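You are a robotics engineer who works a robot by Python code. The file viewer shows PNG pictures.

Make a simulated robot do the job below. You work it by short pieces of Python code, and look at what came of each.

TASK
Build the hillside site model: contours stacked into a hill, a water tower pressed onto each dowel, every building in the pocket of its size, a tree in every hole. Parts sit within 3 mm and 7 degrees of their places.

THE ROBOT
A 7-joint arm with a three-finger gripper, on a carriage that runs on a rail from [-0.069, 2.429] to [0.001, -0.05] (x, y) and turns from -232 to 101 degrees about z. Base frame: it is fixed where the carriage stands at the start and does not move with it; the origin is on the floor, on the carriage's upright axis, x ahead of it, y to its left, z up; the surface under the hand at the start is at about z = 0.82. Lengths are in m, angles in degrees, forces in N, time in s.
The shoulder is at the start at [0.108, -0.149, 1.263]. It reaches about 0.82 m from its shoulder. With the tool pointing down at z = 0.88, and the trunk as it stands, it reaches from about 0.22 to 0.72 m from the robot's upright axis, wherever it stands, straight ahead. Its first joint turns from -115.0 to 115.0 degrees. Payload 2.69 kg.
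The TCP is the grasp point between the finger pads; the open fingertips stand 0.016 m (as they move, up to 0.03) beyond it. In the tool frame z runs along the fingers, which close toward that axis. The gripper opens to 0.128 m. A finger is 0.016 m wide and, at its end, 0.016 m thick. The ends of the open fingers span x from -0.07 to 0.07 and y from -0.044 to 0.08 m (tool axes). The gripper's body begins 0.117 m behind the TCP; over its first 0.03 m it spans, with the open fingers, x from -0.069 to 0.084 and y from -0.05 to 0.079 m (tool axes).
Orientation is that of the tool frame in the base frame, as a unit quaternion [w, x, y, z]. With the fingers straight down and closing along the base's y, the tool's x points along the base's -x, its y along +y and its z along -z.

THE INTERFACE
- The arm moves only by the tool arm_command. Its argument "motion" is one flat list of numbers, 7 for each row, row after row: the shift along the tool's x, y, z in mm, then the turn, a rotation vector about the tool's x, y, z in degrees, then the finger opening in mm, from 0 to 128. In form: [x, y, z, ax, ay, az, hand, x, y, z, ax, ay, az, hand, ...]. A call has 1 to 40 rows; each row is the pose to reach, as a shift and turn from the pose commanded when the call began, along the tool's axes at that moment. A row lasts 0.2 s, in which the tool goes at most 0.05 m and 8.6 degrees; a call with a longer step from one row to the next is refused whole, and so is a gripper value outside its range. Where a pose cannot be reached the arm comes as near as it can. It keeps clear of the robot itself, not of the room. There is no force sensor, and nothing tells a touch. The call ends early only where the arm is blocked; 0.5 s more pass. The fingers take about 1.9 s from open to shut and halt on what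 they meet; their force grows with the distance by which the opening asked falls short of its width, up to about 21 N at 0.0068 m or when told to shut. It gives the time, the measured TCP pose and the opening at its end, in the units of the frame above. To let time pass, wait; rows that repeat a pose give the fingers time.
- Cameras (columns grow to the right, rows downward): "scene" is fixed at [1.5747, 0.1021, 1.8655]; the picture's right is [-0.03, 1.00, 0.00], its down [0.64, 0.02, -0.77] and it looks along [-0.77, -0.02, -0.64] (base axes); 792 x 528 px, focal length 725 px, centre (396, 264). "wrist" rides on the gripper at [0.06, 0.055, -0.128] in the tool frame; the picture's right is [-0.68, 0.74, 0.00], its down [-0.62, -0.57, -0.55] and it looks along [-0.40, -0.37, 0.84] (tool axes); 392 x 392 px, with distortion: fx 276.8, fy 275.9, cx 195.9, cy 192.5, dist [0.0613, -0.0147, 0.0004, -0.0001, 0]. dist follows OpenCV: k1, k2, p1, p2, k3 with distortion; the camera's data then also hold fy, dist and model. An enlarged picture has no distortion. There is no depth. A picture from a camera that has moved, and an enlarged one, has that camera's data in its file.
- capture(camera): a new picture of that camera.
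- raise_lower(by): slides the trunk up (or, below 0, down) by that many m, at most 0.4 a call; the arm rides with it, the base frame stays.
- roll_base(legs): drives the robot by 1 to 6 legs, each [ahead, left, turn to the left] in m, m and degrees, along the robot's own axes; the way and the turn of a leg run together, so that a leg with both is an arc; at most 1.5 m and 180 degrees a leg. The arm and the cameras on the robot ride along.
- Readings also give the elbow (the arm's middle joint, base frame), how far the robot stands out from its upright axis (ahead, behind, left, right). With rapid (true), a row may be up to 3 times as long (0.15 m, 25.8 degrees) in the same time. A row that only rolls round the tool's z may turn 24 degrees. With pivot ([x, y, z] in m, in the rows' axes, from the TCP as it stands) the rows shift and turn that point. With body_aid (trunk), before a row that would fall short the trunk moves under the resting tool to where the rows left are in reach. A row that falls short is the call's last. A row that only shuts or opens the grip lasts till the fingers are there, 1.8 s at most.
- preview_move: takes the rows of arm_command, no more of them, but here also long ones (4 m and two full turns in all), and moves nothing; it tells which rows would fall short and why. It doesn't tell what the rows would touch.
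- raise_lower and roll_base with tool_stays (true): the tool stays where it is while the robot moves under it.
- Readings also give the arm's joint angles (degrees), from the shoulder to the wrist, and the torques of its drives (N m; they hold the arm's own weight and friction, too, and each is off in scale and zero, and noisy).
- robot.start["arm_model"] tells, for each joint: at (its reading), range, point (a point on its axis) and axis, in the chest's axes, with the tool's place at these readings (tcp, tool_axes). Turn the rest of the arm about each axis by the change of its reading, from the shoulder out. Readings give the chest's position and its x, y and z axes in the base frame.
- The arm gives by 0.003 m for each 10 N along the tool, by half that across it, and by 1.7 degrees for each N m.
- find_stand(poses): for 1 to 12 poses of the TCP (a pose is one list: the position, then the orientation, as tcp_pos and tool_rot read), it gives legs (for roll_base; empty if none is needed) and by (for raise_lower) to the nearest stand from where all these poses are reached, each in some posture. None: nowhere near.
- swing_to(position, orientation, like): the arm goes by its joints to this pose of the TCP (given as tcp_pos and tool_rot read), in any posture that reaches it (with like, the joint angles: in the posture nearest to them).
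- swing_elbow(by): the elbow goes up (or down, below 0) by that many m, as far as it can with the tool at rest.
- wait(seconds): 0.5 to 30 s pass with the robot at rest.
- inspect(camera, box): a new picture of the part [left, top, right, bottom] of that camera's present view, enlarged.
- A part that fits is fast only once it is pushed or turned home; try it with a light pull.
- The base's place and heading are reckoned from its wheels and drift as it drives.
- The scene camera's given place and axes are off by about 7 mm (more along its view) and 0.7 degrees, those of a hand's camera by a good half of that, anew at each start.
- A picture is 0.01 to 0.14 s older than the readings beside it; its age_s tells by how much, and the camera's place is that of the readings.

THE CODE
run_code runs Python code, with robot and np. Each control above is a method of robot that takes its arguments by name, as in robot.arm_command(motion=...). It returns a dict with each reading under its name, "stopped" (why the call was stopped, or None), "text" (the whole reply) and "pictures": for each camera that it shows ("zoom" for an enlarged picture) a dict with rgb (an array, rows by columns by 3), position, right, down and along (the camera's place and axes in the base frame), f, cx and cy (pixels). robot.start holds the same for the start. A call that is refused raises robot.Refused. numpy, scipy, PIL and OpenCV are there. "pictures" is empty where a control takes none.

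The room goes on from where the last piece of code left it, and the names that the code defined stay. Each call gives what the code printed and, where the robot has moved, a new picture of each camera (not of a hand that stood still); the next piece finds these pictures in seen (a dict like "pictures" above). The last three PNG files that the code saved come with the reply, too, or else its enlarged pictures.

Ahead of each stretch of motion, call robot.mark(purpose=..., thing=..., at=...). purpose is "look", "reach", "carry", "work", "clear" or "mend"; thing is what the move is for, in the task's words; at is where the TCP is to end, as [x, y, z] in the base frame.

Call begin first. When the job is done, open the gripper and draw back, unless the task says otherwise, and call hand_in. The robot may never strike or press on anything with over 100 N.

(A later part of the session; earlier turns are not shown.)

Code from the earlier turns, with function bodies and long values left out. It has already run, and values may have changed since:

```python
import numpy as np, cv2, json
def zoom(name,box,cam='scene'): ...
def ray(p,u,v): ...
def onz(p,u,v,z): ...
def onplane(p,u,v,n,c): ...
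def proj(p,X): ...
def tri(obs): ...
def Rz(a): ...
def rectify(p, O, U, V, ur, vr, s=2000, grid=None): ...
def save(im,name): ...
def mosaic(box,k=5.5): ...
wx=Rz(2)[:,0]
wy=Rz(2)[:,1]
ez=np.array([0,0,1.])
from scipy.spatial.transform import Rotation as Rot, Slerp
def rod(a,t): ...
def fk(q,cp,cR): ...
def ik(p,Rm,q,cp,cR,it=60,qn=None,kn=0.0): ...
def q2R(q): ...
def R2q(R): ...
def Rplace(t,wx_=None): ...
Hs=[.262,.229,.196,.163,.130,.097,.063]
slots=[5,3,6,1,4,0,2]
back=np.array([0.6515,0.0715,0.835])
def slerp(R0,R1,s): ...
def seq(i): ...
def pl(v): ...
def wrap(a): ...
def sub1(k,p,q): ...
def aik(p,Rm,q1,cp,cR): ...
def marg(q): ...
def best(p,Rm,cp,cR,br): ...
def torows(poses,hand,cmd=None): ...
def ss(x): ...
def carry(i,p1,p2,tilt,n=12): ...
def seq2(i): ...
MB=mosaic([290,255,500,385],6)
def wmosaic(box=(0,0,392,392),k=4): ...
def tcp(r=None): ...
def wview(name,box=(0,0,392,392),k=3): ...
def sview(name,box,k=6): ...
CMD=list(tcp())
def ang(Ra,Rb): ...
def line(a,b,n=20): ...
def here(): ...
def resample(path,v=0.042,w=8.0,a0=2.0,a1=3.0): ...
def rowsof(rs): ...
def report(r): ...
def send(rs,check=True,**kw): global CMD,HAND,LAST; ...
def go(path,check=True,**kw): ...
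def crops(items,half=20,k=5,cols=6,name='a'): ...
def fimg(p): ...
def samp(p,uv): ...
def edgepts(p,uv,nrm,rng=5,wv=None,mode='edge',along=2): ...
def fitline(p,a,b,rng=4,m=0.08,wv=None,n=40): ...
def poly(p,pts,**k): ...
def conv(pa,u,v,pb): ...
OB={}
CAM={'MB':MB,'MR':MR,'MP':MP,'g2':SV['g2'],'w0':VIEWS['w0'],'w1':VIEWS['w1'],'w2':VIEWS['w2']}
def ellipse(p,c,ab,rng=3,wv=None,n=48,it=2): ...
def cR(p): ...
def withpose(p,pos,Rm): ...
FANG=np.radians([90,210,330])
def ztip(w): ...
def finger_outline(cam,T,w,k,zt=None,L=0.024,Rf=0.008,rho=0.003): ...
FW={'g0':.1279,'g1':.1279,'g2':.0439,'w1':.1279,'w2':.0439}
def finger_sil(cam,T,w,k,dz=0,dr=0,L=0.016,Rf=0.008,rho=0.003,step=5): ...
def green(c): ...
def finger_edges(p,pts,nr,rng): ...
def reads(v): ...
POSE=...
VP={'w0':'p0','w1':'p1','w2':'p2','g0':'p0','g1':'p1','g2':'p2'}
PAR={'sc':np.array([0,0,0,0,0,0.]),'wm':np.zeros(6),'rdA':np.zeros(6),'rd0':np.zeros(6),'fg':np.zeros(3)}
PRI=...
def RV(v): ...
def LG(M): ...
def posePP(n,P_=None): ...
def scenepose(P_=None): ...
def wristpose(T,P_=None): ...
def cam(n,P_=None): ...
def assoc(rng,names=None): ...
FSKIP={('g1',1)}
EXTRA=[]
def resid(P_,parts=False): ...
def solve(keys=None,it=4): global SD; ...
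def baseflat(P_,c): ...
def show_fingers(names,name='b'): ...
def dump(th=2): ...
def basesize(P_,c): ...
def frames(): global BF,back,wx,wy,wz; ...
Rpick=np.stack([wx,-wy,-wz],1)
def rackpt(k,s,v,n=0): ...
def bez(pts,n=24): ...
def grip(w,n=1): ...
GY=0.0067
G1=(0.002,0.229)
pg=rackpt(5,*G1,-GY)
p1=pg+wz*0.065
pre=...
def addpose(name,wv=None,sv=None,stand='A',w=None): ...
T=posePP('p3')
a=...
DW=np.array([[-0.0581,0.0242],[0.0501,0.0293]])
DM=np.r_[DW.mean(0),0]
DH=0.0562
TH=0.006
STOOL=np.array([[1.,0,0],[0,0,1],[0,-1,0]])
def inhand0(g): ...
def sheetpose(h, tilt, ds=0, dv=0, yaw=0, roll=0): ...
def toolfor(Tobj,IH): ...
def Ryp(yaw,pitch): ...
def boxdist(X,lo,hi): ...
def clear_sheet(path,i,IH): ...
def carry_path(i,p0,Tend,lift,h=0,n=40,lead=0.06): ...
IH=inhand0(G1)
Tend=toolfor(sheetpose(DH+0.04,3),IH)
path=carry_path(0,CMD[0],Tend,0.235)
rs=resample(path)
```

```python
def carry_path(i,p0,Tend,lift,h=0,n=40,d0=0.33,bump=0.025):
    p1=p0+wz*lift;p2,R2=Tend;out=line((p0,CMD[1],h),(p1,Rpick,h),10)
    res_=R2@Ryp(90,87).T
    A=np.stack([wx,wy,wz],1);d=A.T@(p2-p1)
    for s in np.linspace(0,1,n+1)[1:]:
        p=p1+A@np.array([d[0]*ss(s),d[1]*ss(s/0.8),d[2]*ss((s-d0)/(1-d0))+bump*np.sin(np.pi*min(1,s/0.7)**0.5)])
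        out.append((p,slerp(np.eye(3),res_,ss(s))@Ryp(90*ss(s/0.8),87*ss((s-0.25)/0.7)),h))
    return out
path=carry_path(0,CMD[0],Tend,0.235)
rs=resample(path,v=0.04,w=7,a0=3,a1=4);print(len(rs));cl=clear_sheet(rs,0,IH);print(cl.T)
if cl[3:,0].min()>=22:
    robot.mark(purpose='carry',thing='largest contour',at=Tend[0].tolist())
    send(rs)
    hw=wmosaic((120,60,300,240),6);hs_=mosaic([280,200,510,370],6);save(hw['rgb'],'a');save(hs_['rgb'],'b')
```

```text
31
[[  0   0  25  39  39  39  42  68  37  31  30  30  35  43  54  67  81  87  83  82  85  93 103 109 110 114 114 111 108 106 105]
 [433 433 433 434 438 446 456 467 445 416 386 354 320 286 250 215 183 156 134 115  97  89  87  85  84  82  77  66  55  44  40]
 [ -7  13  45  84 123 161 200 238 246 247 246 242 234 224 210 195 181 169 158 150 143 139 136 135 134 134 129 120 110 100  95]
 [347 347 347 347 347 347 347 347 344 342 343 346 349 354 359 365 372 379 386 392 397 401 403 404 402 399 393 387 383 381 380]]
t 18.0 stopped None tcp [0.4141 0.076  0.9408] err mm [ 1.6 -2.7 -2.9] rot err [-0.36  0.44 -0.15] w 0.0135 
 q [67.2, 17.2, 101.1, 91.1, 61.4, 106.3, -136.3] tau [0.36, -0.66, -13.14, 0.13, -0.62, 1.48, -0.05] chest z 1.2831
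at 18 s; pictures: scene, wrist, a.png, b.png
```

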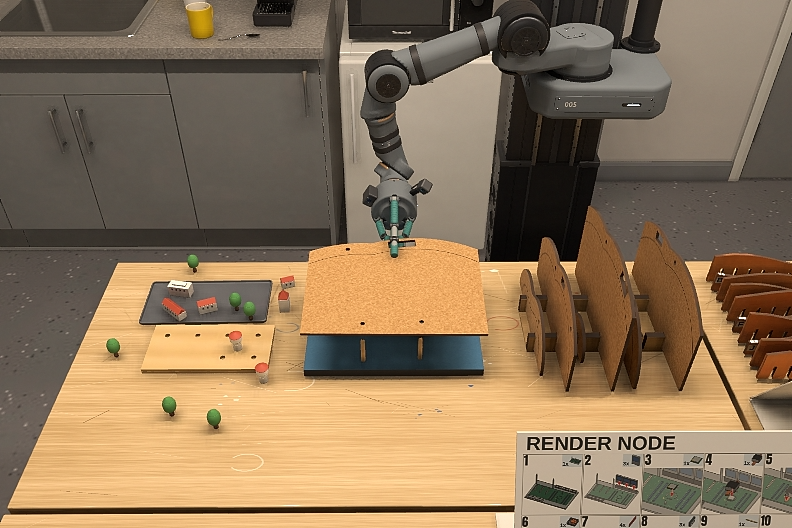

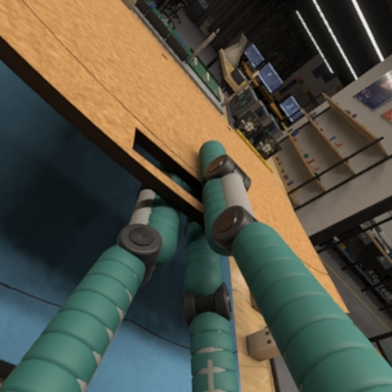

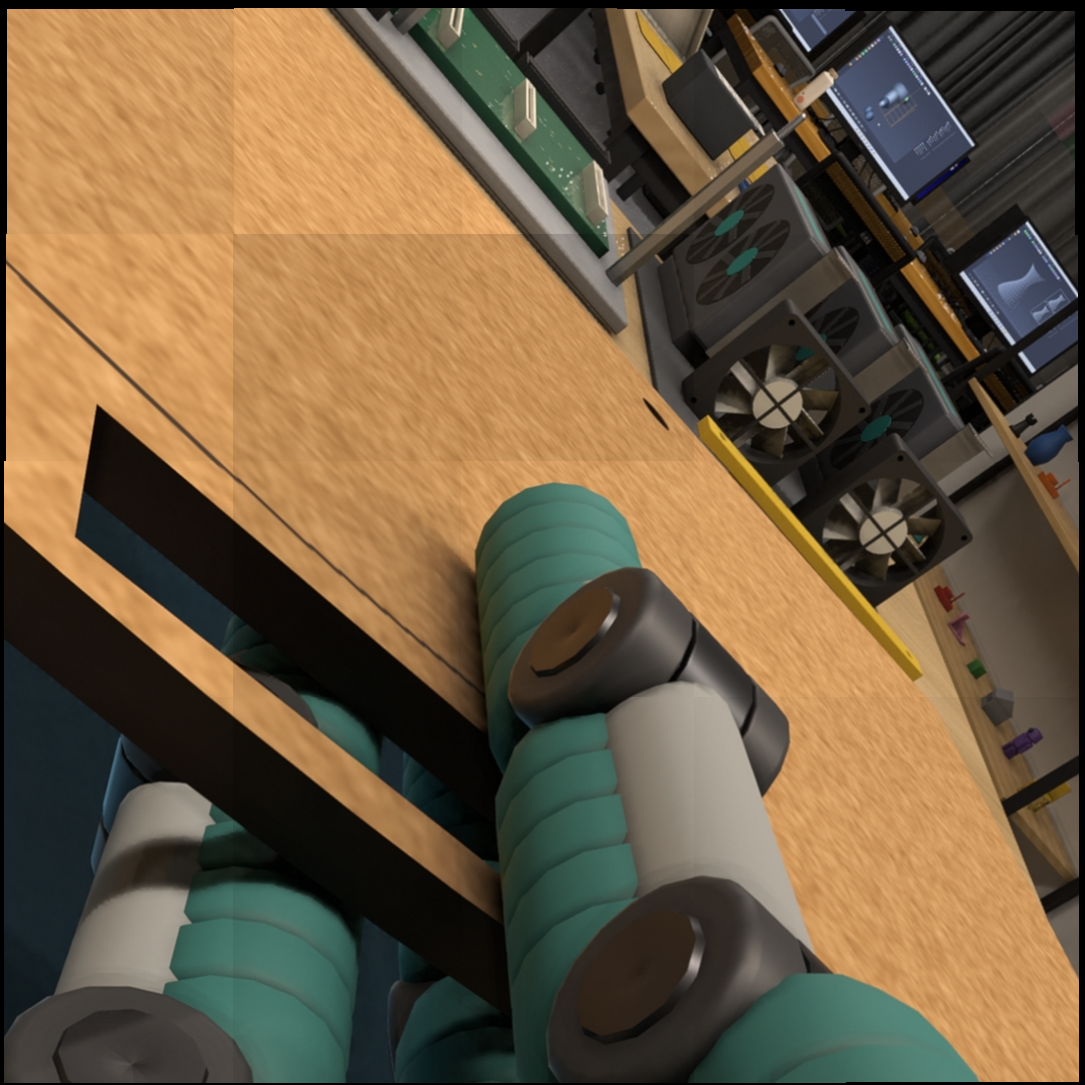

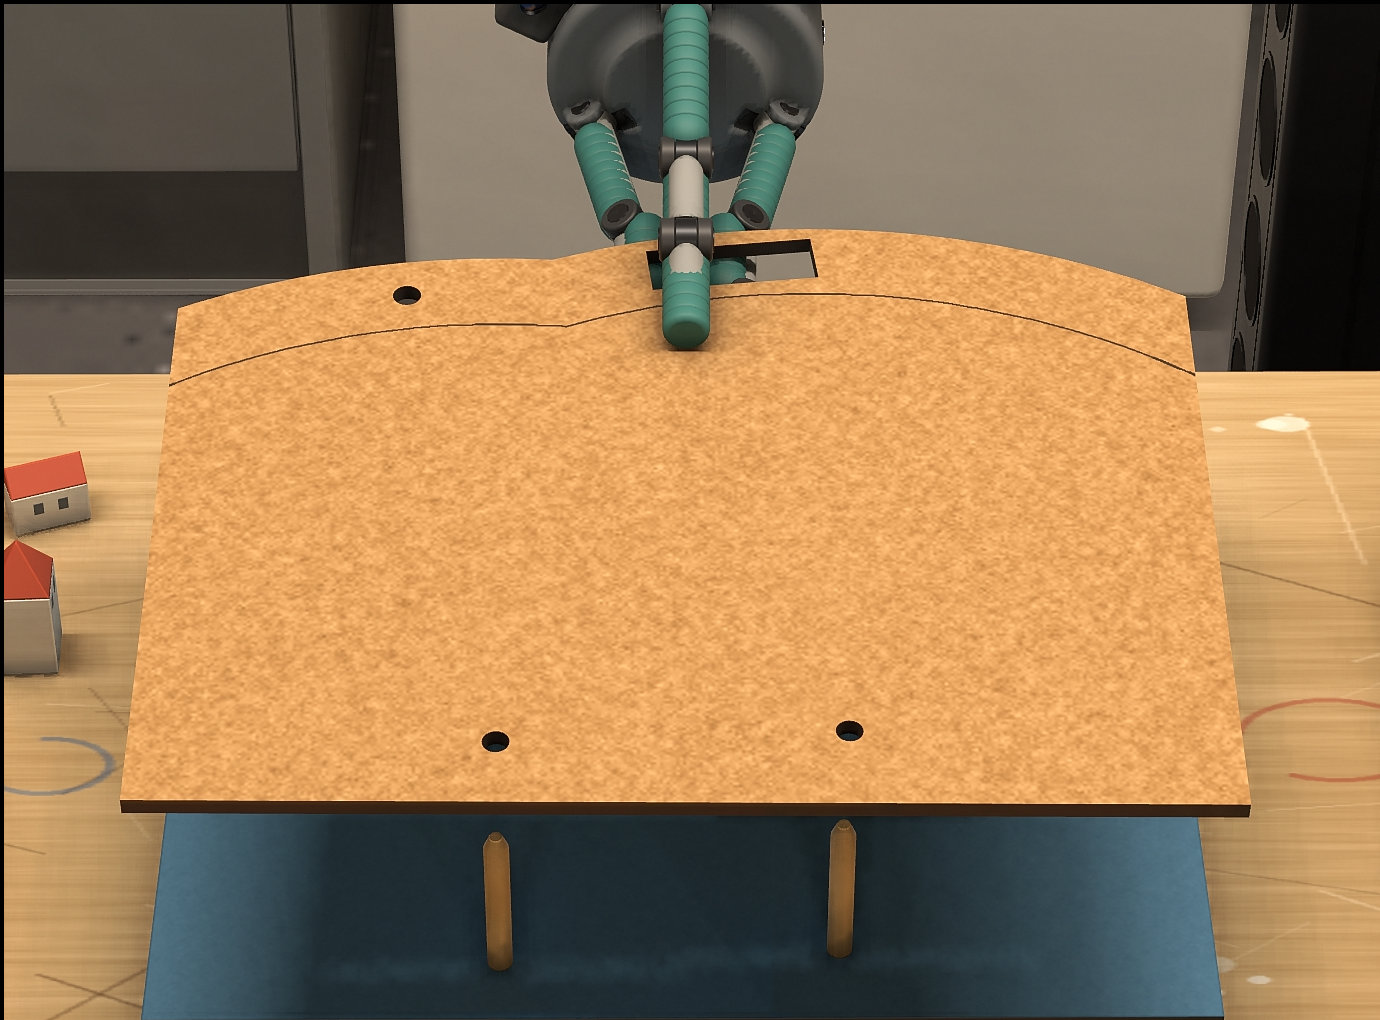

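```python
hw=wmosaic((100,10,330,260),6)
addpose('4',hw,hs_)
def objpose(n,P_=None):
    P_=P_ or PAR;T=posePP('p'+n,P_);x=P_['ih'+n];b=IHB[n]
    return T[0]+T[1]@(b[0]+x[:3]),T[1]@RV(x[3:])@b[1]
def ihpose(n): x=PAR['ih'+n];b=IHB[n];return b[0]+x[:3],RV(x[3:])@b[1]
IHB={}
def W(T,X): return np.atleast_2d(X)@T[1].T+T[0]
def circ(c,r,n=40):
    t=np.linspace(0,2*np.pi,n,endpoint=False);return np.stack([c[0]+r*np.cos(t),c[1]+r*np.sin(t),0*t+(c[2] if len(c)>2 else 0)],1)
def darkblob(p,uv,R=40,frac=0.5,area=None):
    x0,y0=int(uv[0]-R),int(uv[1]-R);x0=max(x0,0);y0=max(y0,0);g=p['rgb'][y0:y0+2*R,x0:x0+2*R,0].astype(float)
    bg=np.percentile(g,70);m=(g<bg*frac).astype(np.uint8);n,lab,st,ce=cv2.connectedComponentsWithStats(m)
    c=[i for i in range(1,n) if st[i,4]>15 and st[i,0]>0 and st[i,1]>0 and st[i,0]+st[i,2]<g.shape[1] and st[i,1]+st[i,3]<g.shape[0]]
    if not c:return None
    i=min(c,key=lambda i:np.linalg.norm(ce[i]+[x0,y0]-uv))
    return ce[i]+[x0+0.5,y0+0.5]
def curve_edges(c,X,Tn,out,rng,wv=(1,0.5,0),along=1,mode='edge'):
    # X: 3D points, Tn: tangents, out: 3D direction toward the brighter side
    uv=proj(c,X);t=proj(c,X+1e-5*Tn)-uv;t/=np.linalg.norm(t,axis=1)[:,None];nr=np.stack([-t[:,1],t[:,0]],1)
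    sg=np.sign(((proj(c,X+1e-5*out)-uv)*nr).sum(1));nr*=sg[:,None]
    q,w=edgepts(c,uv,nr,rng,wv,along=along,mode=mode)
    Hh,Ww=c['rgb'].shape[:2];ins=(uv[:,0]>15)&(uv[:,1]>15)&(uv[:,0]<Ww-15)&(uv[:,1]<Hh-15)
    return q,nr,np.where(ins,w,0)
SE={}
def rob(r,k=1.0): return np.sign(r)*k*np.sqrt(2*(np.sqrt(1+(r/k)**2)-1)+1e-14)
def sheet_res(P_,cams):
    out=[np.zeros(0)]
    dws=[BF.T@(P_['Xd%d'%(j+1)]-(P_['XbBL']+P_['XbBR'])/2) for j in (0,1)]
    a,b,c_,d=[P_['X'+n] for n in ['bFR','bFL','bBL','bBR']];sy=c_-d;sy=sy/np.linalg.norm(sy);sv=(a+b-c_-d);sv=sv/np.linalg.norm(sv);bk=(c_+d)/2
    dws=[np.array([(P_['Xd%d'%(j+1)]-bk)@sy,(P_['Xd%d'%(j+1)]-bk)@sv,0]) for j in (0,1)];hwid=np.linalg.norm(c_-d)/2
    for n,L in SE.items():
        T=objpose(n,P_)
        for (cn,kind,X,q,nr,sg) in L:
            if kind in (0,1): XX=dws[kind]+X*P_['rh'][0]
            elif kind=='side': XX=X*[hwid/0.17,1,1]
            else: XX=X
            out.append(rob(((proj(cams[cn],W(T,XX))-q)*nr).sum(1),0.7)/sg)
    return np.concatenate(out)
EXTRA.append(sheet_res);PAR['rh']=np.array([0.00425]);PRI['rh']=np.array([1.0])
def sheet_assoc(n,rng,vside,sback=(-0.165,0.165),first=False):
    T=objpose(n);L=[];its=[]
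    for cn in ('g'+n,'w'+n):
        c=cam(cn);fimg(CAM[cn]);c['_f']=CAM[cn]['_f']
        for j in (0,1):
            U=circ((0,0),1.0,32);X=W(T,np.r_[DW[j],0]+U*PAR['rh'][0]);cen=proj(c,W(T,np.r_[DW[j],0]))[0]
            if first:
                b=darkblob(c,cen,45);print(cn,j,cen,b)
                if b is None:continue
                its.append((cn,c,*b));c2=dict(c);c2['cx']+=b[0]-cen[0];c2['cy']+=b[1]-cen[1]
            else:c2=c
            q,nr,w=curve_edges(c2,X,np.cross(ez,U)@T[1].T,U@T[1].T,2.5,along=0);ok=w>8
            L.append((cn,j,U[ok],q[ok],nr[ok],1.0 if cn[0]=='g' else 1.5))
        if first:continue
        X=np.stack([np.linspace(*sback,40),np.zeros(40),np.zeros(40)],1)
        q,nr,w=curve_edges(c,W(T,X),np.tile(T[1][:,0],(40,1)),np.tile(T[1][:,1],(40,1)),rng,along=2);ok=w>10
        L.append((cn,'back',X[ok],q[ok],nr[ok],1.5 if cn[0]=='g' else 2.5))
        if cn[0]=='g' and vside:
            for sg in (-1,1):
                X=np.stack([np.full(20,0.17*sg),np.linspace(0.003,vside,20),np.zeros(20)],1)
                q,nr,w=curve_edges(c,W(T,X),np.tile(T[1][:,1],(20,1)),np.tile(T[1][:,0],(20,1)),rng,None,along=4);ok=w>3
                L.append((cn,'side',X[ok],q[ok],nr[ok],1.5))
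    SE[n]=L
def gripprior(n,g):
    def f(P_,c):
        x=P_['ih'+n];b=IHB[n];Rm=RV(x[3:])@b[1];o=b[0]+x[:3]
        y=(o+Rm@np.array([g[0],g[1],0]))[1]
        return np.r_[(y-GY)/0.0003,Rm[1,0]/0.01,x[[0,2]]/0.005,x[3:]/0.05]
    return f
def overlay(n,cn,name,scale=1):
    im=CAM[cn]['rgb'].copy();c=cam(cn);T=objpose(n)
    for (cc,kind,X,q,nr,sg) in SE[n]:
        if cc==cn:
            for x in q:cv2.circle(im,tuple(int(a) for a in x),1,(0,255,0),-1)
    save(im,name)
IHB['4']=inhand0(G1);PAR['ih4']=np.zeros(6);EXTRA.append(gripprior('4',G1))
sheet_assoc('4',4,0.2,first=True);solve(['ih4','p4'],3)
for rng in (6,3): sheet_assoc('4',rng,0.2);solve(['ih4','p4','rh'],2)
FW['g4']=0.0135;FSKIP|={('g4',1),('g4',2)};assoc(6,['g4']);solve(it=2);assoc(3,['g4']);solve(it=2);frames()
DW=np.array([(BF.T@(PAR['X'+n]-back))[:2] for n in ('d1','d2')]);DM=np.r_[DW.mean(0),0]
def sheetinfo(T):
    Rr=BF.T@T[1];h=[BF.T@(W(T,np.r_[DW[j],-TH/2])[0]-back)-np.r_[DW[j],0] for j in (0,1)]
    print('holes rel dowel feet mm',np.round(np.array(h)*1000,2).tolist(),'tilt/roll/yaw',np.round(np.degrees(Rot.from_matrix(Rr).as_rotvec()),2))
sheetinfo(objpose('4'));print('rh',PAR['rh'],'ih',PAR['ih4']*1000,SD['ih4']*1000,'p4',PAR['p4']*1000,back,DW,BF.T@(PAR['Xd1']-back))
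for (cn,kind,X,q,nr,sg) in SE['4']:print(cn,kind,len(q))
print(np.std(sheet_res(PAR,{n:cam(n) for n in CAM})))
overlay('4','g4','a');overlay('4','w4','b')
```

```text
g4 0 [491.8039 738.2282] [495.5901 741.7815]
g4 1 [847.6086 724.8345] [849.7386 730.9659]
w4 0 [790.7428 711.7548] [776.4124 715.5146]
w4 1 [411.5788 284.3677] [390.9101 288.5968]
chi2 476.2800899290405 820
chi2 80.91285694686897 838
chi2 73.20082336129761 839
chi2 65.2188194274332 865
chi2 65.13512321529743 865
holes rel dowel feet mm [[0.87, 2.35, 92.62], [0.88, 2.27, 91.98]] tilt/roll/yaw [ 4.3   0.54 -0.06]
rh [0.0042] ih [ 1.4308 -4.0086 -3.473  17.6134  0.4387 -5.2187] [0.5271 0.3581 0.8822 2.1067 2.4477 2.2129] p4 [ 0.6474 -0.0976 -0.3358 -4.0697  4.8019 -1.9761] [0.6407 0.0832 0.8401] [[-0.058  0.024]
 [ 0.05   0.029]] [-0.058   0.024   0.0564]
g4 0 32
g4 1 32
g4 back 40
g4 side 20
g4 side 20
w4 0 0
w4 1 2
w4 back 1
0.12121227213251164
at 18 s; pictures: a.png, b.png
```

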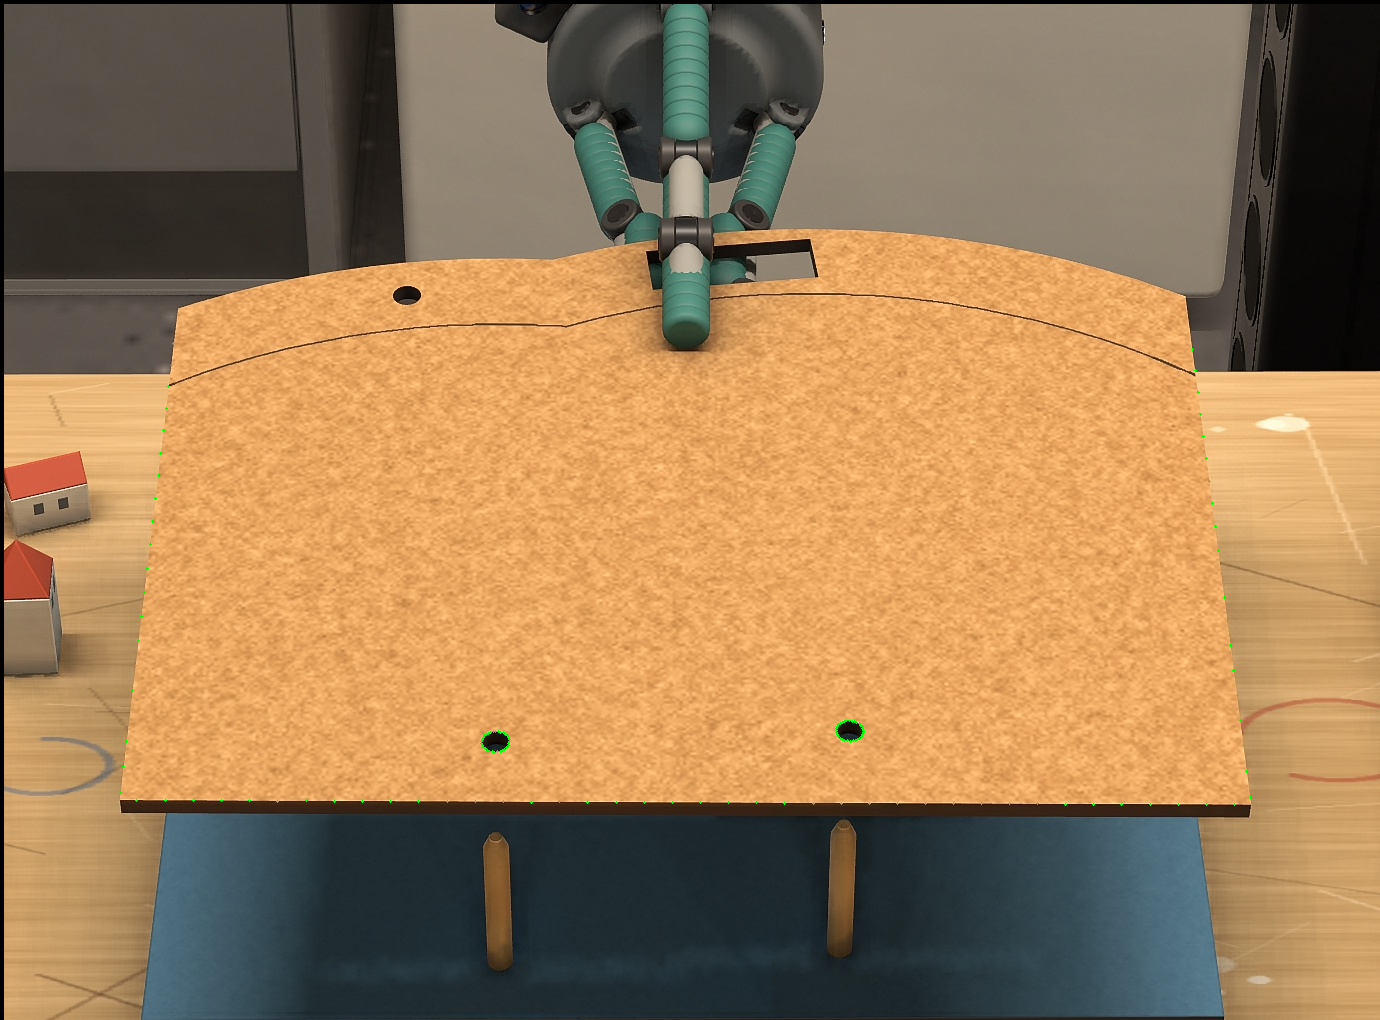

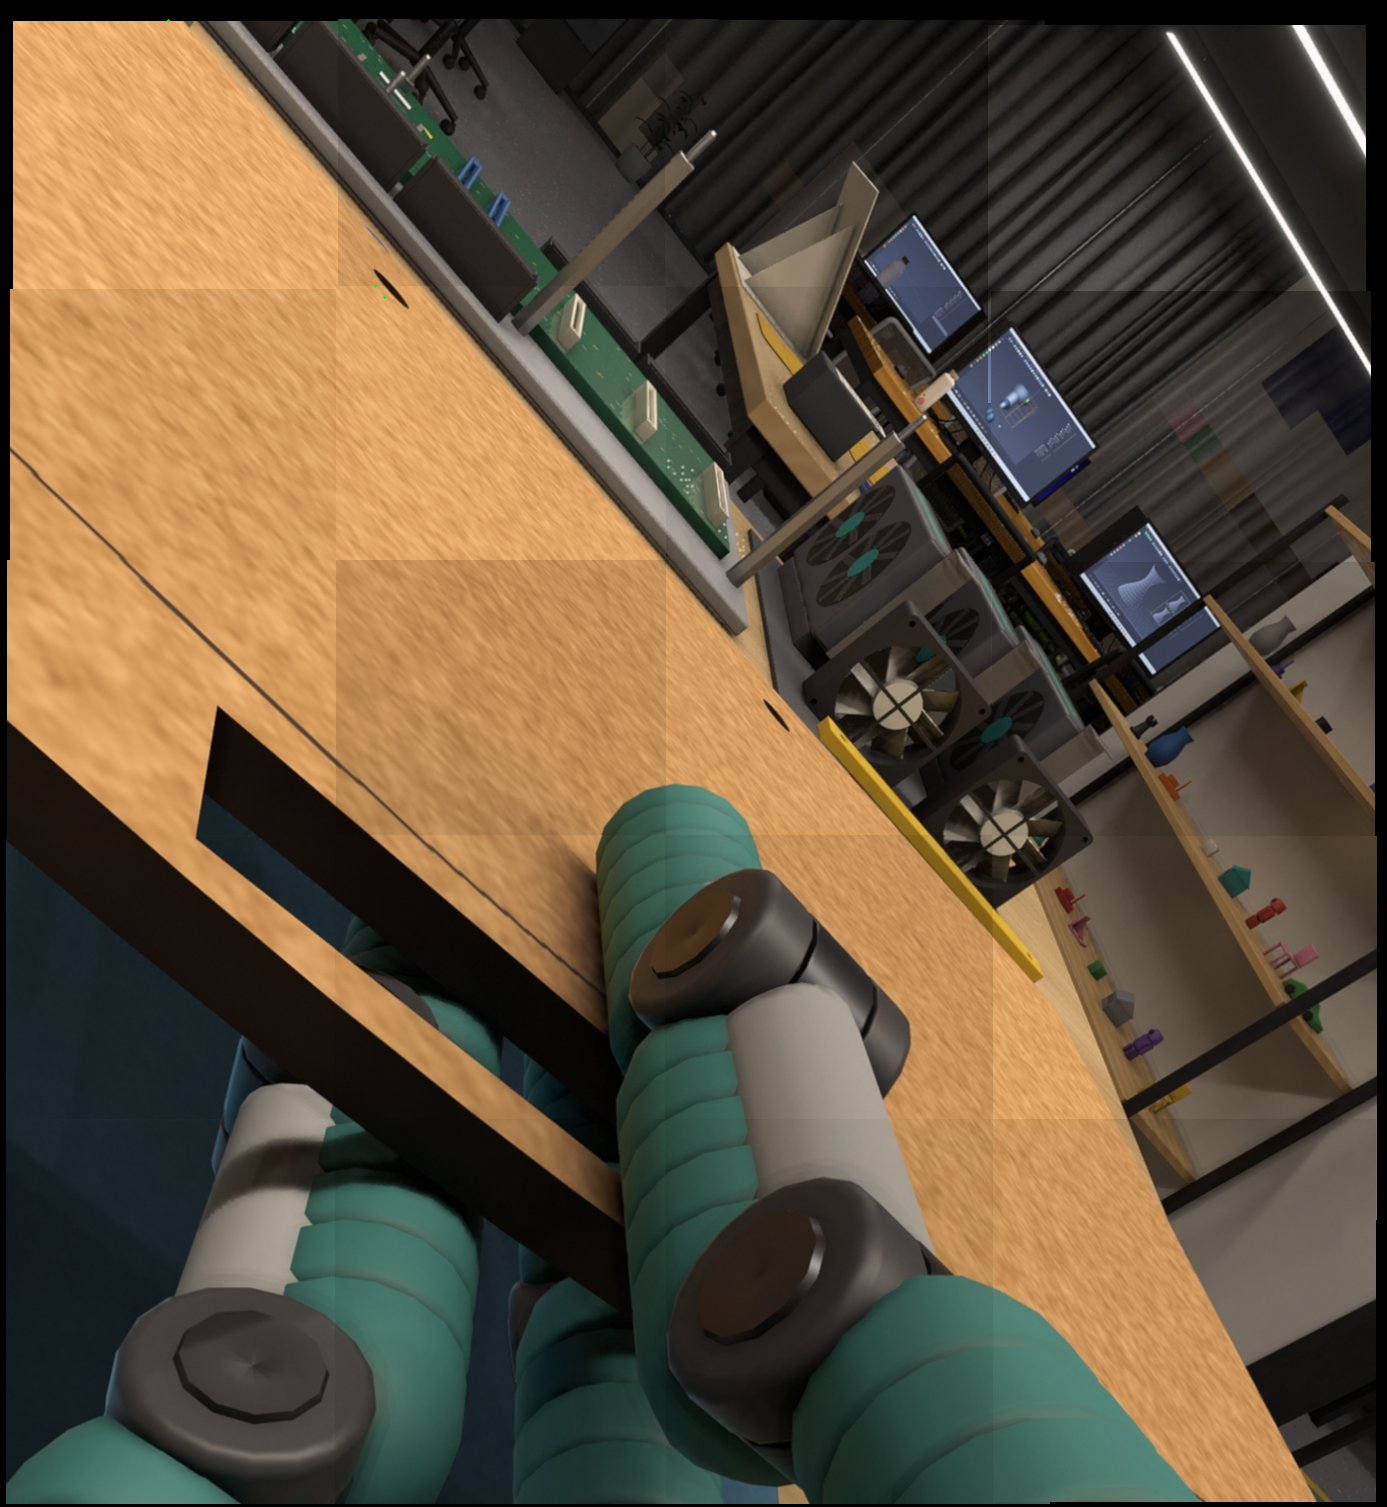

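```python
def sheet_assoc(n,rng,vside,sback=(-0.165,0.165),first=False):
    T=objpose(n);L=[]
    for cn in ('g'+n,'w'+n):
        fimg(CAM[cn]);c=cam(cn)
        for j in (0,1):
            U=circ((0,0),1.0,32);X=W(T,np.r_[DW[j],0]+U*PAR['rh'][0]);cen=proj(c,W(T,np.r_[DW[j],0]))[0]
            if first or cn[0]=='w':
                b=darkblob(c,cen,55 if cn[0]=='w' else 45,0.6 if cn[0]=='w' else 0.5)
                if first:print(cn,j,cen,b)
                if b is None or (cn,j) in HSKIP:continue
                L.append((cn,j,np.zeros((2,3)),np.array([b,b]),np.eye(2),0.7));continue
            q,nr,w=curve_edges(c,X,np.cross(ez,U)@T[1].T,U@T[1].T,2.5,along=0);ok=w>8
            L.append((cn,j,U[ok],q[ok],nr[ok],1.0))
        if first or cn[0]=='w':continue
        X=np.stack([np.linspace(*sback,40),np.zeros(40),np.zeros(40)],1)
        q,nr,w=curve_edges(c,W(T,X),np.tile(T[1][:,0],(40,1)),np.tile(T[1][:,1],(40,1)),rng,along=2);ok=w>10
        L.append((cn,'back',X[ok],q[ok],nr[ok],1.5))
        if vside:
            for sg in (-1,1):
                X=np.stack([np.full(20,0.17*sg),np.linspace(0.003,vside,20),np.zeros(20)],1)
                q,nr,w=curve_edges(c,W(T,X),np.tile(T[1][:,1],(20,1)),np.tile(T[1][:,0],(20,1)),rng,None,along=4);ok=w>3
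                L.append((cn,'side',X[ok],q[ok],nr[ok],1.5))
    SE[n]=L
HSKIP=set()
def rob(r,k=1.0): return r*np.sqrt(2/(np.sqrt(1+(r/k)**2)+1))
sheet_assoc('4',3,0.2);solve(it=4);frames()
DW=np.array([(BF.T@(PAR['X'+n]-back))[:2] for n in ('d1','d2')]);DM=np.r_[DW.mean(0),0]
sheetinfo(objpose('4'));print('rh',PAR['rh']*1000,'ih',PAR['ih4']*1000,SD['ih4']*1000,'p4',PAR['p4']*1000,back,DW*1000,BF.T@(PAR['Xd1']-back))
for j in (0,1):print(proj(cam('w4'),W(objpose('4'),np.r_[DW[j],0])))
dump()
```

```text
chi2 68.77769812147214 866
holes rel dowel feet mm [[0.88, 1.94, 92.92], [0.88, 1.85, 92.27]] tilt/roll/yaw [ 4.07  0.53 -0.06]
rh [4.1831] ih [ 1.8912 -3.0367 -2.5285 13.4506  2.0779 -4.9932] [0.3478 0.3024 0.6793 1.9255 1.8764 1.74  ] p4 [ 0.6378 -0.201  -0.4139 -4.389   4.8971 -2.726 ] [0.6413 0.0834 0.8405] [[-57.9985  24.0718]
 [ 50.0351  29.0538]] [-0.058   0.0241  0.0563]
[[776.3348 716.7804]]
[[391.1721 290.2219]]
sc [-8.  -0.5 -0.5  4.9  4.  -7.9] [1.7 2.5 2.2 1.3 1.8 1.7]
wm [-1.6 -0.4  2.1 -9.2  0.6 -3.1] [0.3 0.2 0.5 1.3 1.5 1.1]
rdA [-0.   1.6  1.5  2.1 -1.3 -0.4] [0.5 0.5 0.5 1.2 1.5 1.4]
rd0 [-1.2  1.  -0.2  0.4 -0.1  0.7] [1.5 1.  1.  2.  2.4 2.7]
fg [ 0.2 -0.1  0. ] [0.1 0.1 1.5]
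p0 [-2.   0.9  0.1  1.5 -0.2  0.1] [1.3 0.7 0.9 1.8 2.5 2.2]
p1 [-0.6  0.1  0.6 -0.3 -0.2 -0. ] [0.6 0.5 0.5 1.5 1.8 1.6]
p2 [ 0.2 -1.  -0.5  2.7  2.3  3.2] [0.5 0.4 0.5 1.7 1.9 1.8]
Xh4 [ 608.8 -187.8  831.8] [1.1 0.8 1. ]
Xh0 [ 553.9 -369.6  831.5] [1.3 0.9 1.1]
Xh1 [ 552.2 -309.6  831.6] [1.2 0.8 1.1]
Xkink [398.9  32.  840.1] [0.9 0.6 0.7]
XbBL [636.5 253.3 840.9] [0.8 0.6 0.8]
Xh3 [ 610.5 -247.9  831.7] [1.2 0.8 1.1]
XL2c [ 335.8  481.  1010.2] [1.8 0.6 1.8]
XbBR [646.1 -86.5 840.2] [0.9 0.7 0.9]
XlineL [410.1 247.  840.6] [0.8 0.6 0.7]
Xpk4 [ 547.3  565.2 1085.3] [0.5 0.5 0.8]
Xd1 [618.8  24.7 896.7] [0.8 0.6 0.8]
XL2a [ 336.2  475.2 1010.3] [1.4 0.6 1.3]
Xpk2 [ 493.6  563.7 1059.3] [0.7 0.5 1. ]
Xpk1 [ 491.5  563.3 1078.7] [0.7 0.5 0.9]
XbFL [346.8 245.2 840.4] [0.8 0.5 0.7]
Xh2 [ 548.8 -189.5  831.8] [1.1 0.7 1. ]
XlineR [428.1 -92.6 839.9] [1.  0.7 0.8]
Xpk3 [ 549.8  565.  1066.6] [0.5 0.5 0.8]
XL4b [333.6 393.7 825. ] [2.6 1.  2.6]
Xd2 [610.8 132.5 896.9] [0.8 0.6 0.8]
XbFR [356.3 -94.7 839.8] [0.9 0.6 0.8]
dz26 [0.1] [0.4]
dz9 [0.5] [0.5]
p3 [-0.3  0.5 -0.3  1.5 -4.9  1.4] [0.5 0.5 0.5 1.8 1.9 1.8]
p4 [ 0.6 -0.2 -0.4 -4.4  4.9 -2.7] [0.6 0.5 0.6 1.7 1.9 1.8]
rh [4.2] [0.]
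ih4 [ 1.9 -3.  -2.5 13.5  2.1 -5. ] [0.3 0.3 0.7 1.9 1.9 1.7]
dz3 [2.3] [0.9]
('fe', 'g0') 87 0.10299434830041873
('fe', 'g1') 45 0.1341026641992532
('fe', 'g2') 92 0.13159979778111075
('fe', 'w1') 127 0.09985609485685595
('fe', 'w2') 103 0.0870227381494854
('fe', 'g4') 25 0.18525612178240497
at 18 s; pictures: none, as the robot has not moved
```

```python
T=posePP('p2')
for k,a,b in [(0,(735,427),(458,879)),(0,(798,575),(486,755)),(2,(374,497),(653,935)),(2,(289,668),(688,810))]:
    X,e=tri([(cam('w2'),*a),(cam('g2'),*b)]);x=T[1].T@(X-T[0]);u=np.array([np.cos(FANG[k]),np.sin(FANG[k]),0]);t=np.cross(ez,u)
    print(k,'radial off',(x@u-0.0439/2-0.008)*1000,'tang',x@t*1000,'z',x[2]*1000,e)
print('dist',np.linalg.norm(X-cam('g2')['position']))
crops([('k',CAM['g2'],458,879),('k',CAM['g2'],653,935),('k',CAM['g1'],*(proj(cam('g1'),W(posePP('p1'),[-0.072*0.866,-0.036,-0.016]))[0])),('k',CAM['g0'],*(proj(cam('g0'),W(posePP('p0'),[0,0.08,-0.016]))[0]))],half=100,k=3,cols=2)
```

```text
0 radial off 6.8894507542638195 tang -8.910152187415466 z -10.160264232446332 [0.0005, 0.0005]
0 radial off 8.180132045138965 tang -9.664269797169702 z -52.56715151910488 [0.0, 0.0]
2 radial off 7.612725502651848 tang 8.848474708598026 z -9.566777996396253 [0.0001, 0.0001]
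2 radial off 7.888977866065894 tang 10.218689244454719 z -52.60089859317042 [0.0003, 0.0003]
dist 1.3004426441708223
at 18 s; pictures: a.png
```

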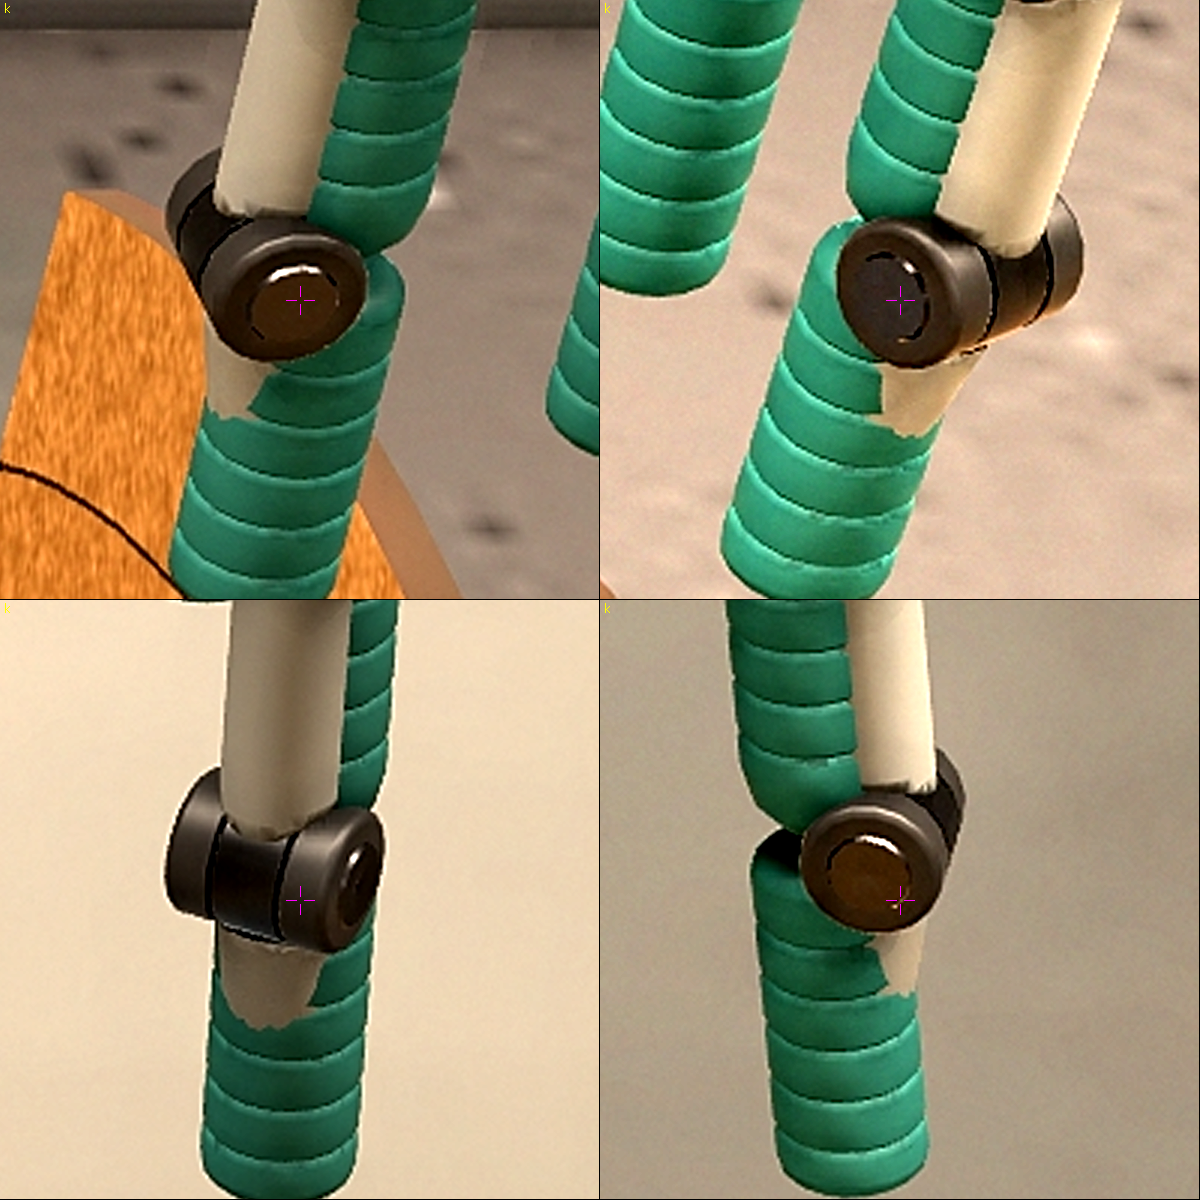

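```python
def toB(X): return (np.atleast_2d(X)-back)@BF   # s,v,n
l=fitline(MB,(120,690+37),(1100,686+37),rng=6,wv=(1,1,0));u=600;v=-(l[0]*u+l[2])/l[1];ZT=toB(onplane(cam('MB'),u,v,wx,back@wx))[0,2];print('table n',ZT)
X=onplane(cam('g4'),1300,372,wz,back@wz+ZT);X2=onplane(cam('g4'),60,374.5,wz,back@wz+ZT);print('table edge',toB(X),toB(X2));VT=toB(X)[0,1]
def ztip(w): return 0.0305-(0.082-np.sqrt(0.082**2-(w/2-0.0175)**2))
def ztip_old(w): return 0.03-(0.062-np.sqrt(0.062**2-(w/2-0.0248)**2))
for w in (.0135,.0439,.1279):print(ztip(w),ztip_old(w)+PAR['dz%d'%round(w*200)][0])
ztip_m=ztip;ztip=ztip_old
def handpts(w):
    zt=ztip_m(w);r=w/2+0.008;t=np.linspace(0,2*np.pi,16,endpoint=False);out=[]
    for a in FANG:
        u=np.array([np.cos(a),np.sin(a),0]);tg=np.cross(ez,u)
        ring=np.outer(np.cos(t),u)+np.outer(np.sin(t),tg);ring2=np.outer(np.cos(t),u)+np.outer(np.sin(t),ez)
        out.append(r*u+0.005*ring+zt*ez);out.append(r*u+0.0071*ring+(zt-0.0009)*ez)
        for z in np.arange(0.003,0.082,0.006):out.append(r*u+0.008*ring+(zt-z)*ez)
        for z,hw,rr in ((0.040,0.0080,0.0070),(0.0825,0.0088,0.0077)):
            for s in (-1,0,1):out.append((r+0.0077)*u+s*hw*tg+rr*ring2+(zt-z)*ez)
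        for s in np.linspace(0,1,6):out.append(((r+0.0077)*(1-s)+0.035*s)*u+0.009*ring+((zt-0.0825)*(1-s)-0.117*s)*ez)
    t=np.linspace(0,2*np.pi,32,endpoint=False);ring=np.stack([np.cos(t),np.sin(t),0*t],1)
    for z in (-0.117,-0.13,-0.15,-0.18):out.append(0.05*ring+z*ez)
    for z in (-0.21,-0.24,-0.28):out.append(0.045*ring+z*ez)
    return np.vstack(out)
def terrain(Xb,n):
    # height of what lies below, with n sheets laid (sheets taken as full rectangles, plus margin)
    h=np.where(Xb[:,1]<VT+0.004,ZT,-1.0);ins=np.abs(Xb[:,0])<0.173
    h=np.where(ins&(Xb[:,1]<0.293),0,h)
    for j in range(n):h=np.where(ins&(Xb[:,1]<Hs[j]+0.003),TH*(j+1),h)
    return h
def handclear(T,w,n):
    X=handpts(w);Xb=toB(W(T,X));d=Xb[:,2]-terrain(Xb,n);i=d.argmin();return d[i],X[i]
def cmdfor(Tobj,n):
    # command that brings the object to Tobj, keeping the present offset between command and object
    To=objpose(n);ih=(CMD0[1].T@(To[0]-CMD0[0]),CMD0[1].T@To[1]);return toolfor(Tobj,ih)
CMD0=POSE['p4']['cmd']
for h in (0.03,0.02,0.016,0.014):
    T=toolfor(sheetpose(h,3),ihpose('4'));print(h,handclear(T,0.0135,0),toB(W(T,[0,-0.05,-0.117])))
Ta=cmdfor(sheetpose(DH+0.003+0.006,2),'4');Tb=cmdfor(sheetpose(DH-0.001,2),'4')
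a=here();path=[(p,slerp(a[1],Ta[1],min(1,(i+1)/16)),0) for i,p in enumerate(bez([a[0],Ta[0]+wz*0.01,Ta[0]]))];p2=line(path[-1],(*Tb,0),10)
robot.mark(purpose='carry',thing='largest contour',at=Tb[0].tolist())
go(path+p2,v=[0.012]*len(path)+[0.005]*len(p2),a0=1.5,a1=1.5)
hs5=mosaic([290,215,500,385],6);save(hs5['rgb'],'a')
```

```text
table n -0.017925404115027174
table edge [[ 0.2345  0.3408 -0.0179]] [[-0.233   0.3411 -0.0179]]
0.02979229668301911 0.029596991369117857
0.030379164016250196 0.03038507466729675
0.016075124861149898 0.01617863736454034
0.03 (np.float64(0.01541184920841067), array([-0.0215, -0.0217, -0.0102])) [[ 0.0011  0.3452 -0.0087]]
0.02 (np.float64(0.005411849208410753), array([-0.0215, -0.0217, -0.0102])) [[ 0.0011  0.3452 -0.0187]]
0.016 (np.float64(0.0014118492084106526), array([-0.0215, -0.0217, -0.0102])) [[ 0.0011  0.3452 -0.0227]]
0.014 (np.float64(-0.0005881507915892864), array([-0.0215, -0.0217, -0.0102])) [[ 0.0011  0.3452 -0.0247]]
7 rows
t 19.7 stopped None tcp [0.417  0.0744 0.8981] err mm [ 2.8 -3.3 -1. ] rot err [-0.05  0.05 -0.17] w 0.0135 
 q [68.1, 15.5, 112.9, 73.0, 60.3, 108.8, -130.2] tau [0.18, -0.58, -12.63, -0.8, -0.44, 1.64, 0.02] chest z 1.2831
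at 20 s; pictures: scene, wrist, a.png
```

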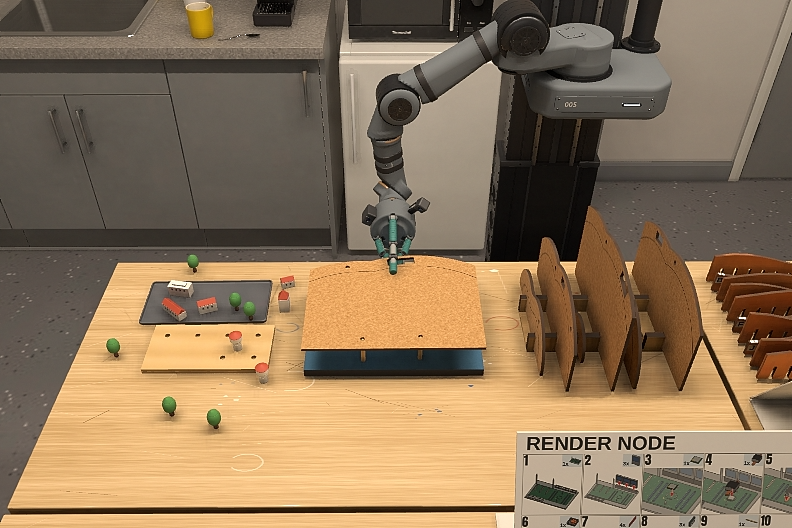

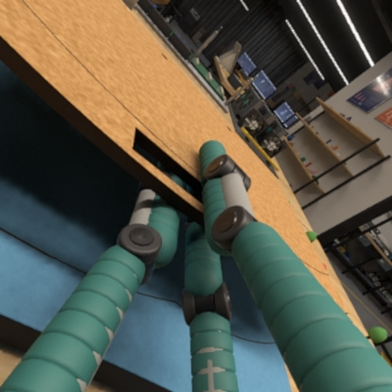

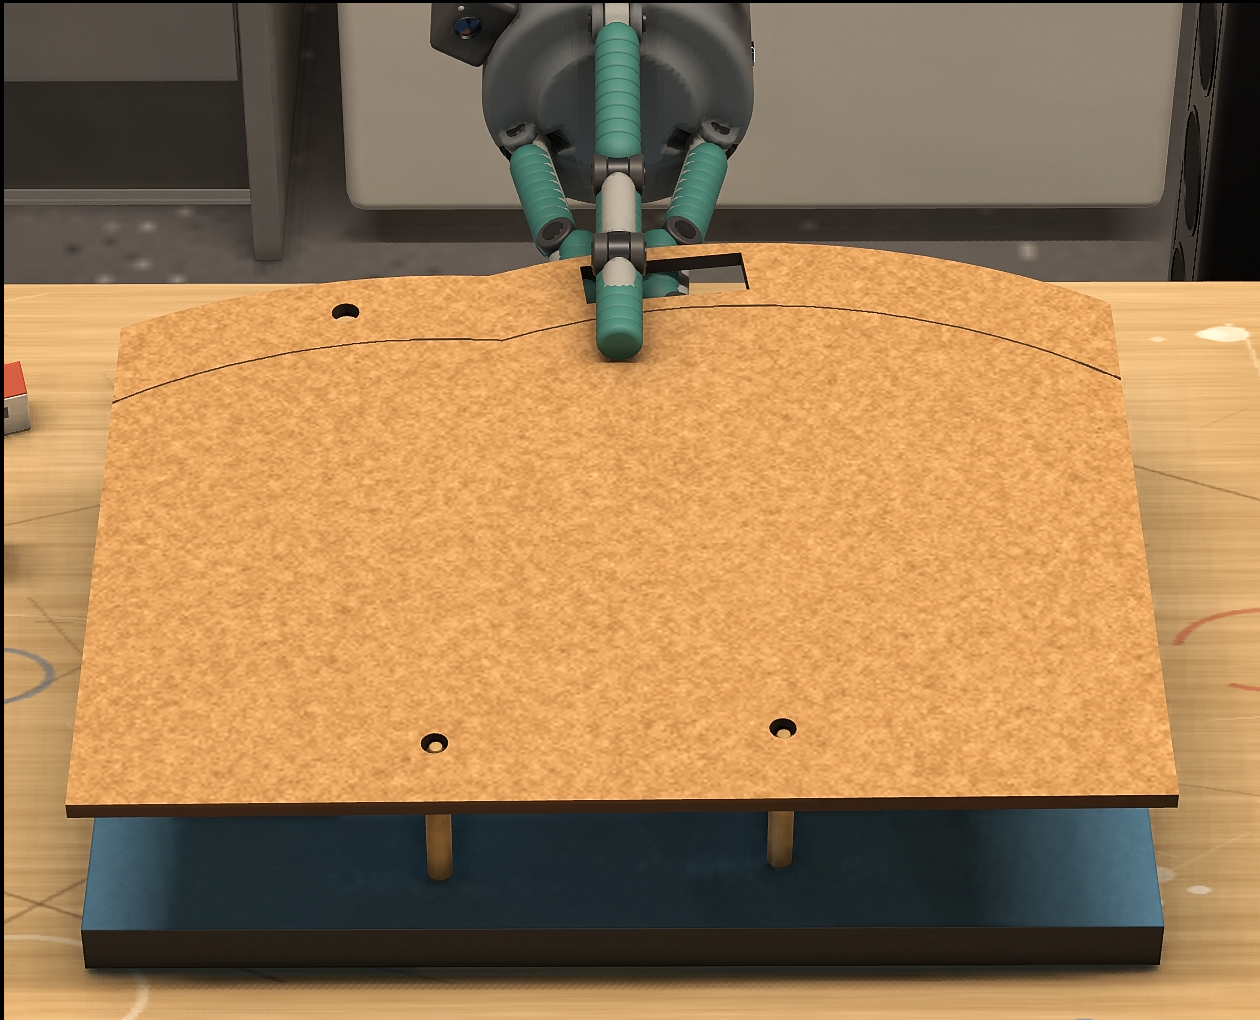

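```python
def measure_sheet(n,g,vside,sback=(-0.165,0.165),prev=None,full=False,first=True,sv=None):
    hw=wmosaic((100,10,300,200),6);sv=sv or mosaic([285,215,505,385],6)
    addpose(n,hw,sv);IHB[n]=inhand0(g) if prev is None else ihpose(prev);PAR['ih'+n]=np.zeros(6);EXTRA.append(gripprior(n,g))
    ks=['ih'+n,'p'+n]
    if first:sheet_assoc(n,4,vside,sback,first=True);solve(ks,3)
    for rng in (6,3): sheet_assoc(n,rng,vside,sback);solve(ks,2)
    if full: solve(it=2);frames()
    sheetinfo(objpose(n));print('ih',PAR['ih'+n]*1000,'p',PAR['p'+n]*1000,[(cn,kind,len(q)) for (cn,kind,X,q,nr,sg) in SE[n]])
measure_sheet('5',G1,0.2,prev='4',first=False,sv=hs5)
save(CAM['w5']['rgb'],'a')
```

```text
chi2 129.9130965203395 1007
chi2 87.8742093161165 1039
holes rel dowel feet mm [[-0.31, -1.18, 56.38], [-0.33, -0.84, 57.09]] tilt/roll/yaw [ 1.74 -0.3   0.19]
ih [ 0.2025  0.2023  0.1567 -0.8905  1.5557 -0.0531] p [ 1.4977 -0.9879  0.2444  1.0575  1.3577 -1.2238] [('g5', 0, 32), ('g5', 1, 32), ('g5', 'back', 40), ('g5', 'side', 20), ('g5', 'side', 20), ('w5', 0, 2), ('w5', 1, 2)]
at 20 s; pictures: a.png
```

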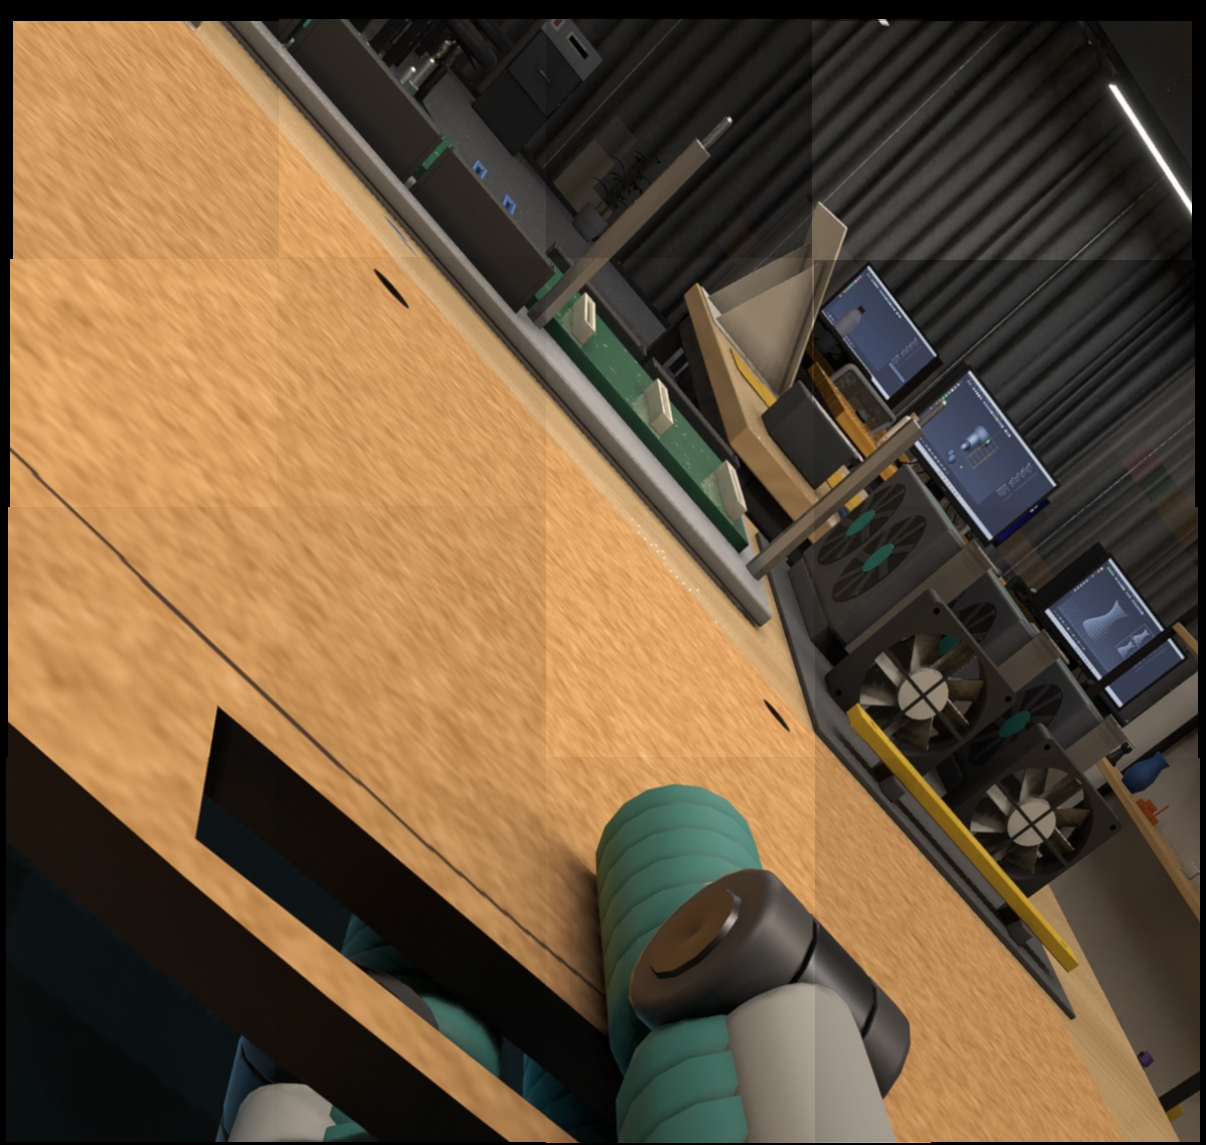

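```python
def cmdfor(Tobj,n):
    C=POSE['p'+n]['cmd'];To=objpose(n);ih=(C[1].T@(To[0]-C[0]),C[1].T@To[1]);return toolfor(Tobj,ih)
Ta=cmdfor(sheetpose(DH-0.004,1.8),'5');Tb=cmdfor(sheetpose(0.018,2.3),'5')
print(handclear(toolfor(sheetpose(0.018,2.3),ihpose('5')),0.0135,0))
p1=line(here(),(*Ta,0),5);p2=line(p1[-1],(*Tb,0),10)
robot.mark(purpose='carry',thing='largest contour',at=Tb[0].tolist())
go(p1+p2,v=[0.004]*5+[0.007]*10,a0=1,a1=2)
hs6=mosaic([290,215,500,385],6);save(hs6['rgb'],'a');save(wmosaic((100,10,300,200),4)['rgb'],'b')
```

```text
(np.float64(-0.002607727851110287), array([ 0.0191, -0.0462, -0.117 ]))
8 rows
t 21.5 stopped None tcp [0.4165 0.0757 0.8623] err mm [ 3.2 -3.   0. ] rot err [-0.26 -0.23  0.19] w 0.0135 
 q [68.9, 14.2, 122.0, 57.7, 61.0, 107.8, -124.1] tau [1.24, -0.19, -11.86, -1.14, -0.08, 1.46, -0.06] chest z 1.2831
at 22 s; pictures: scene, wrist, a.png, b.png
```

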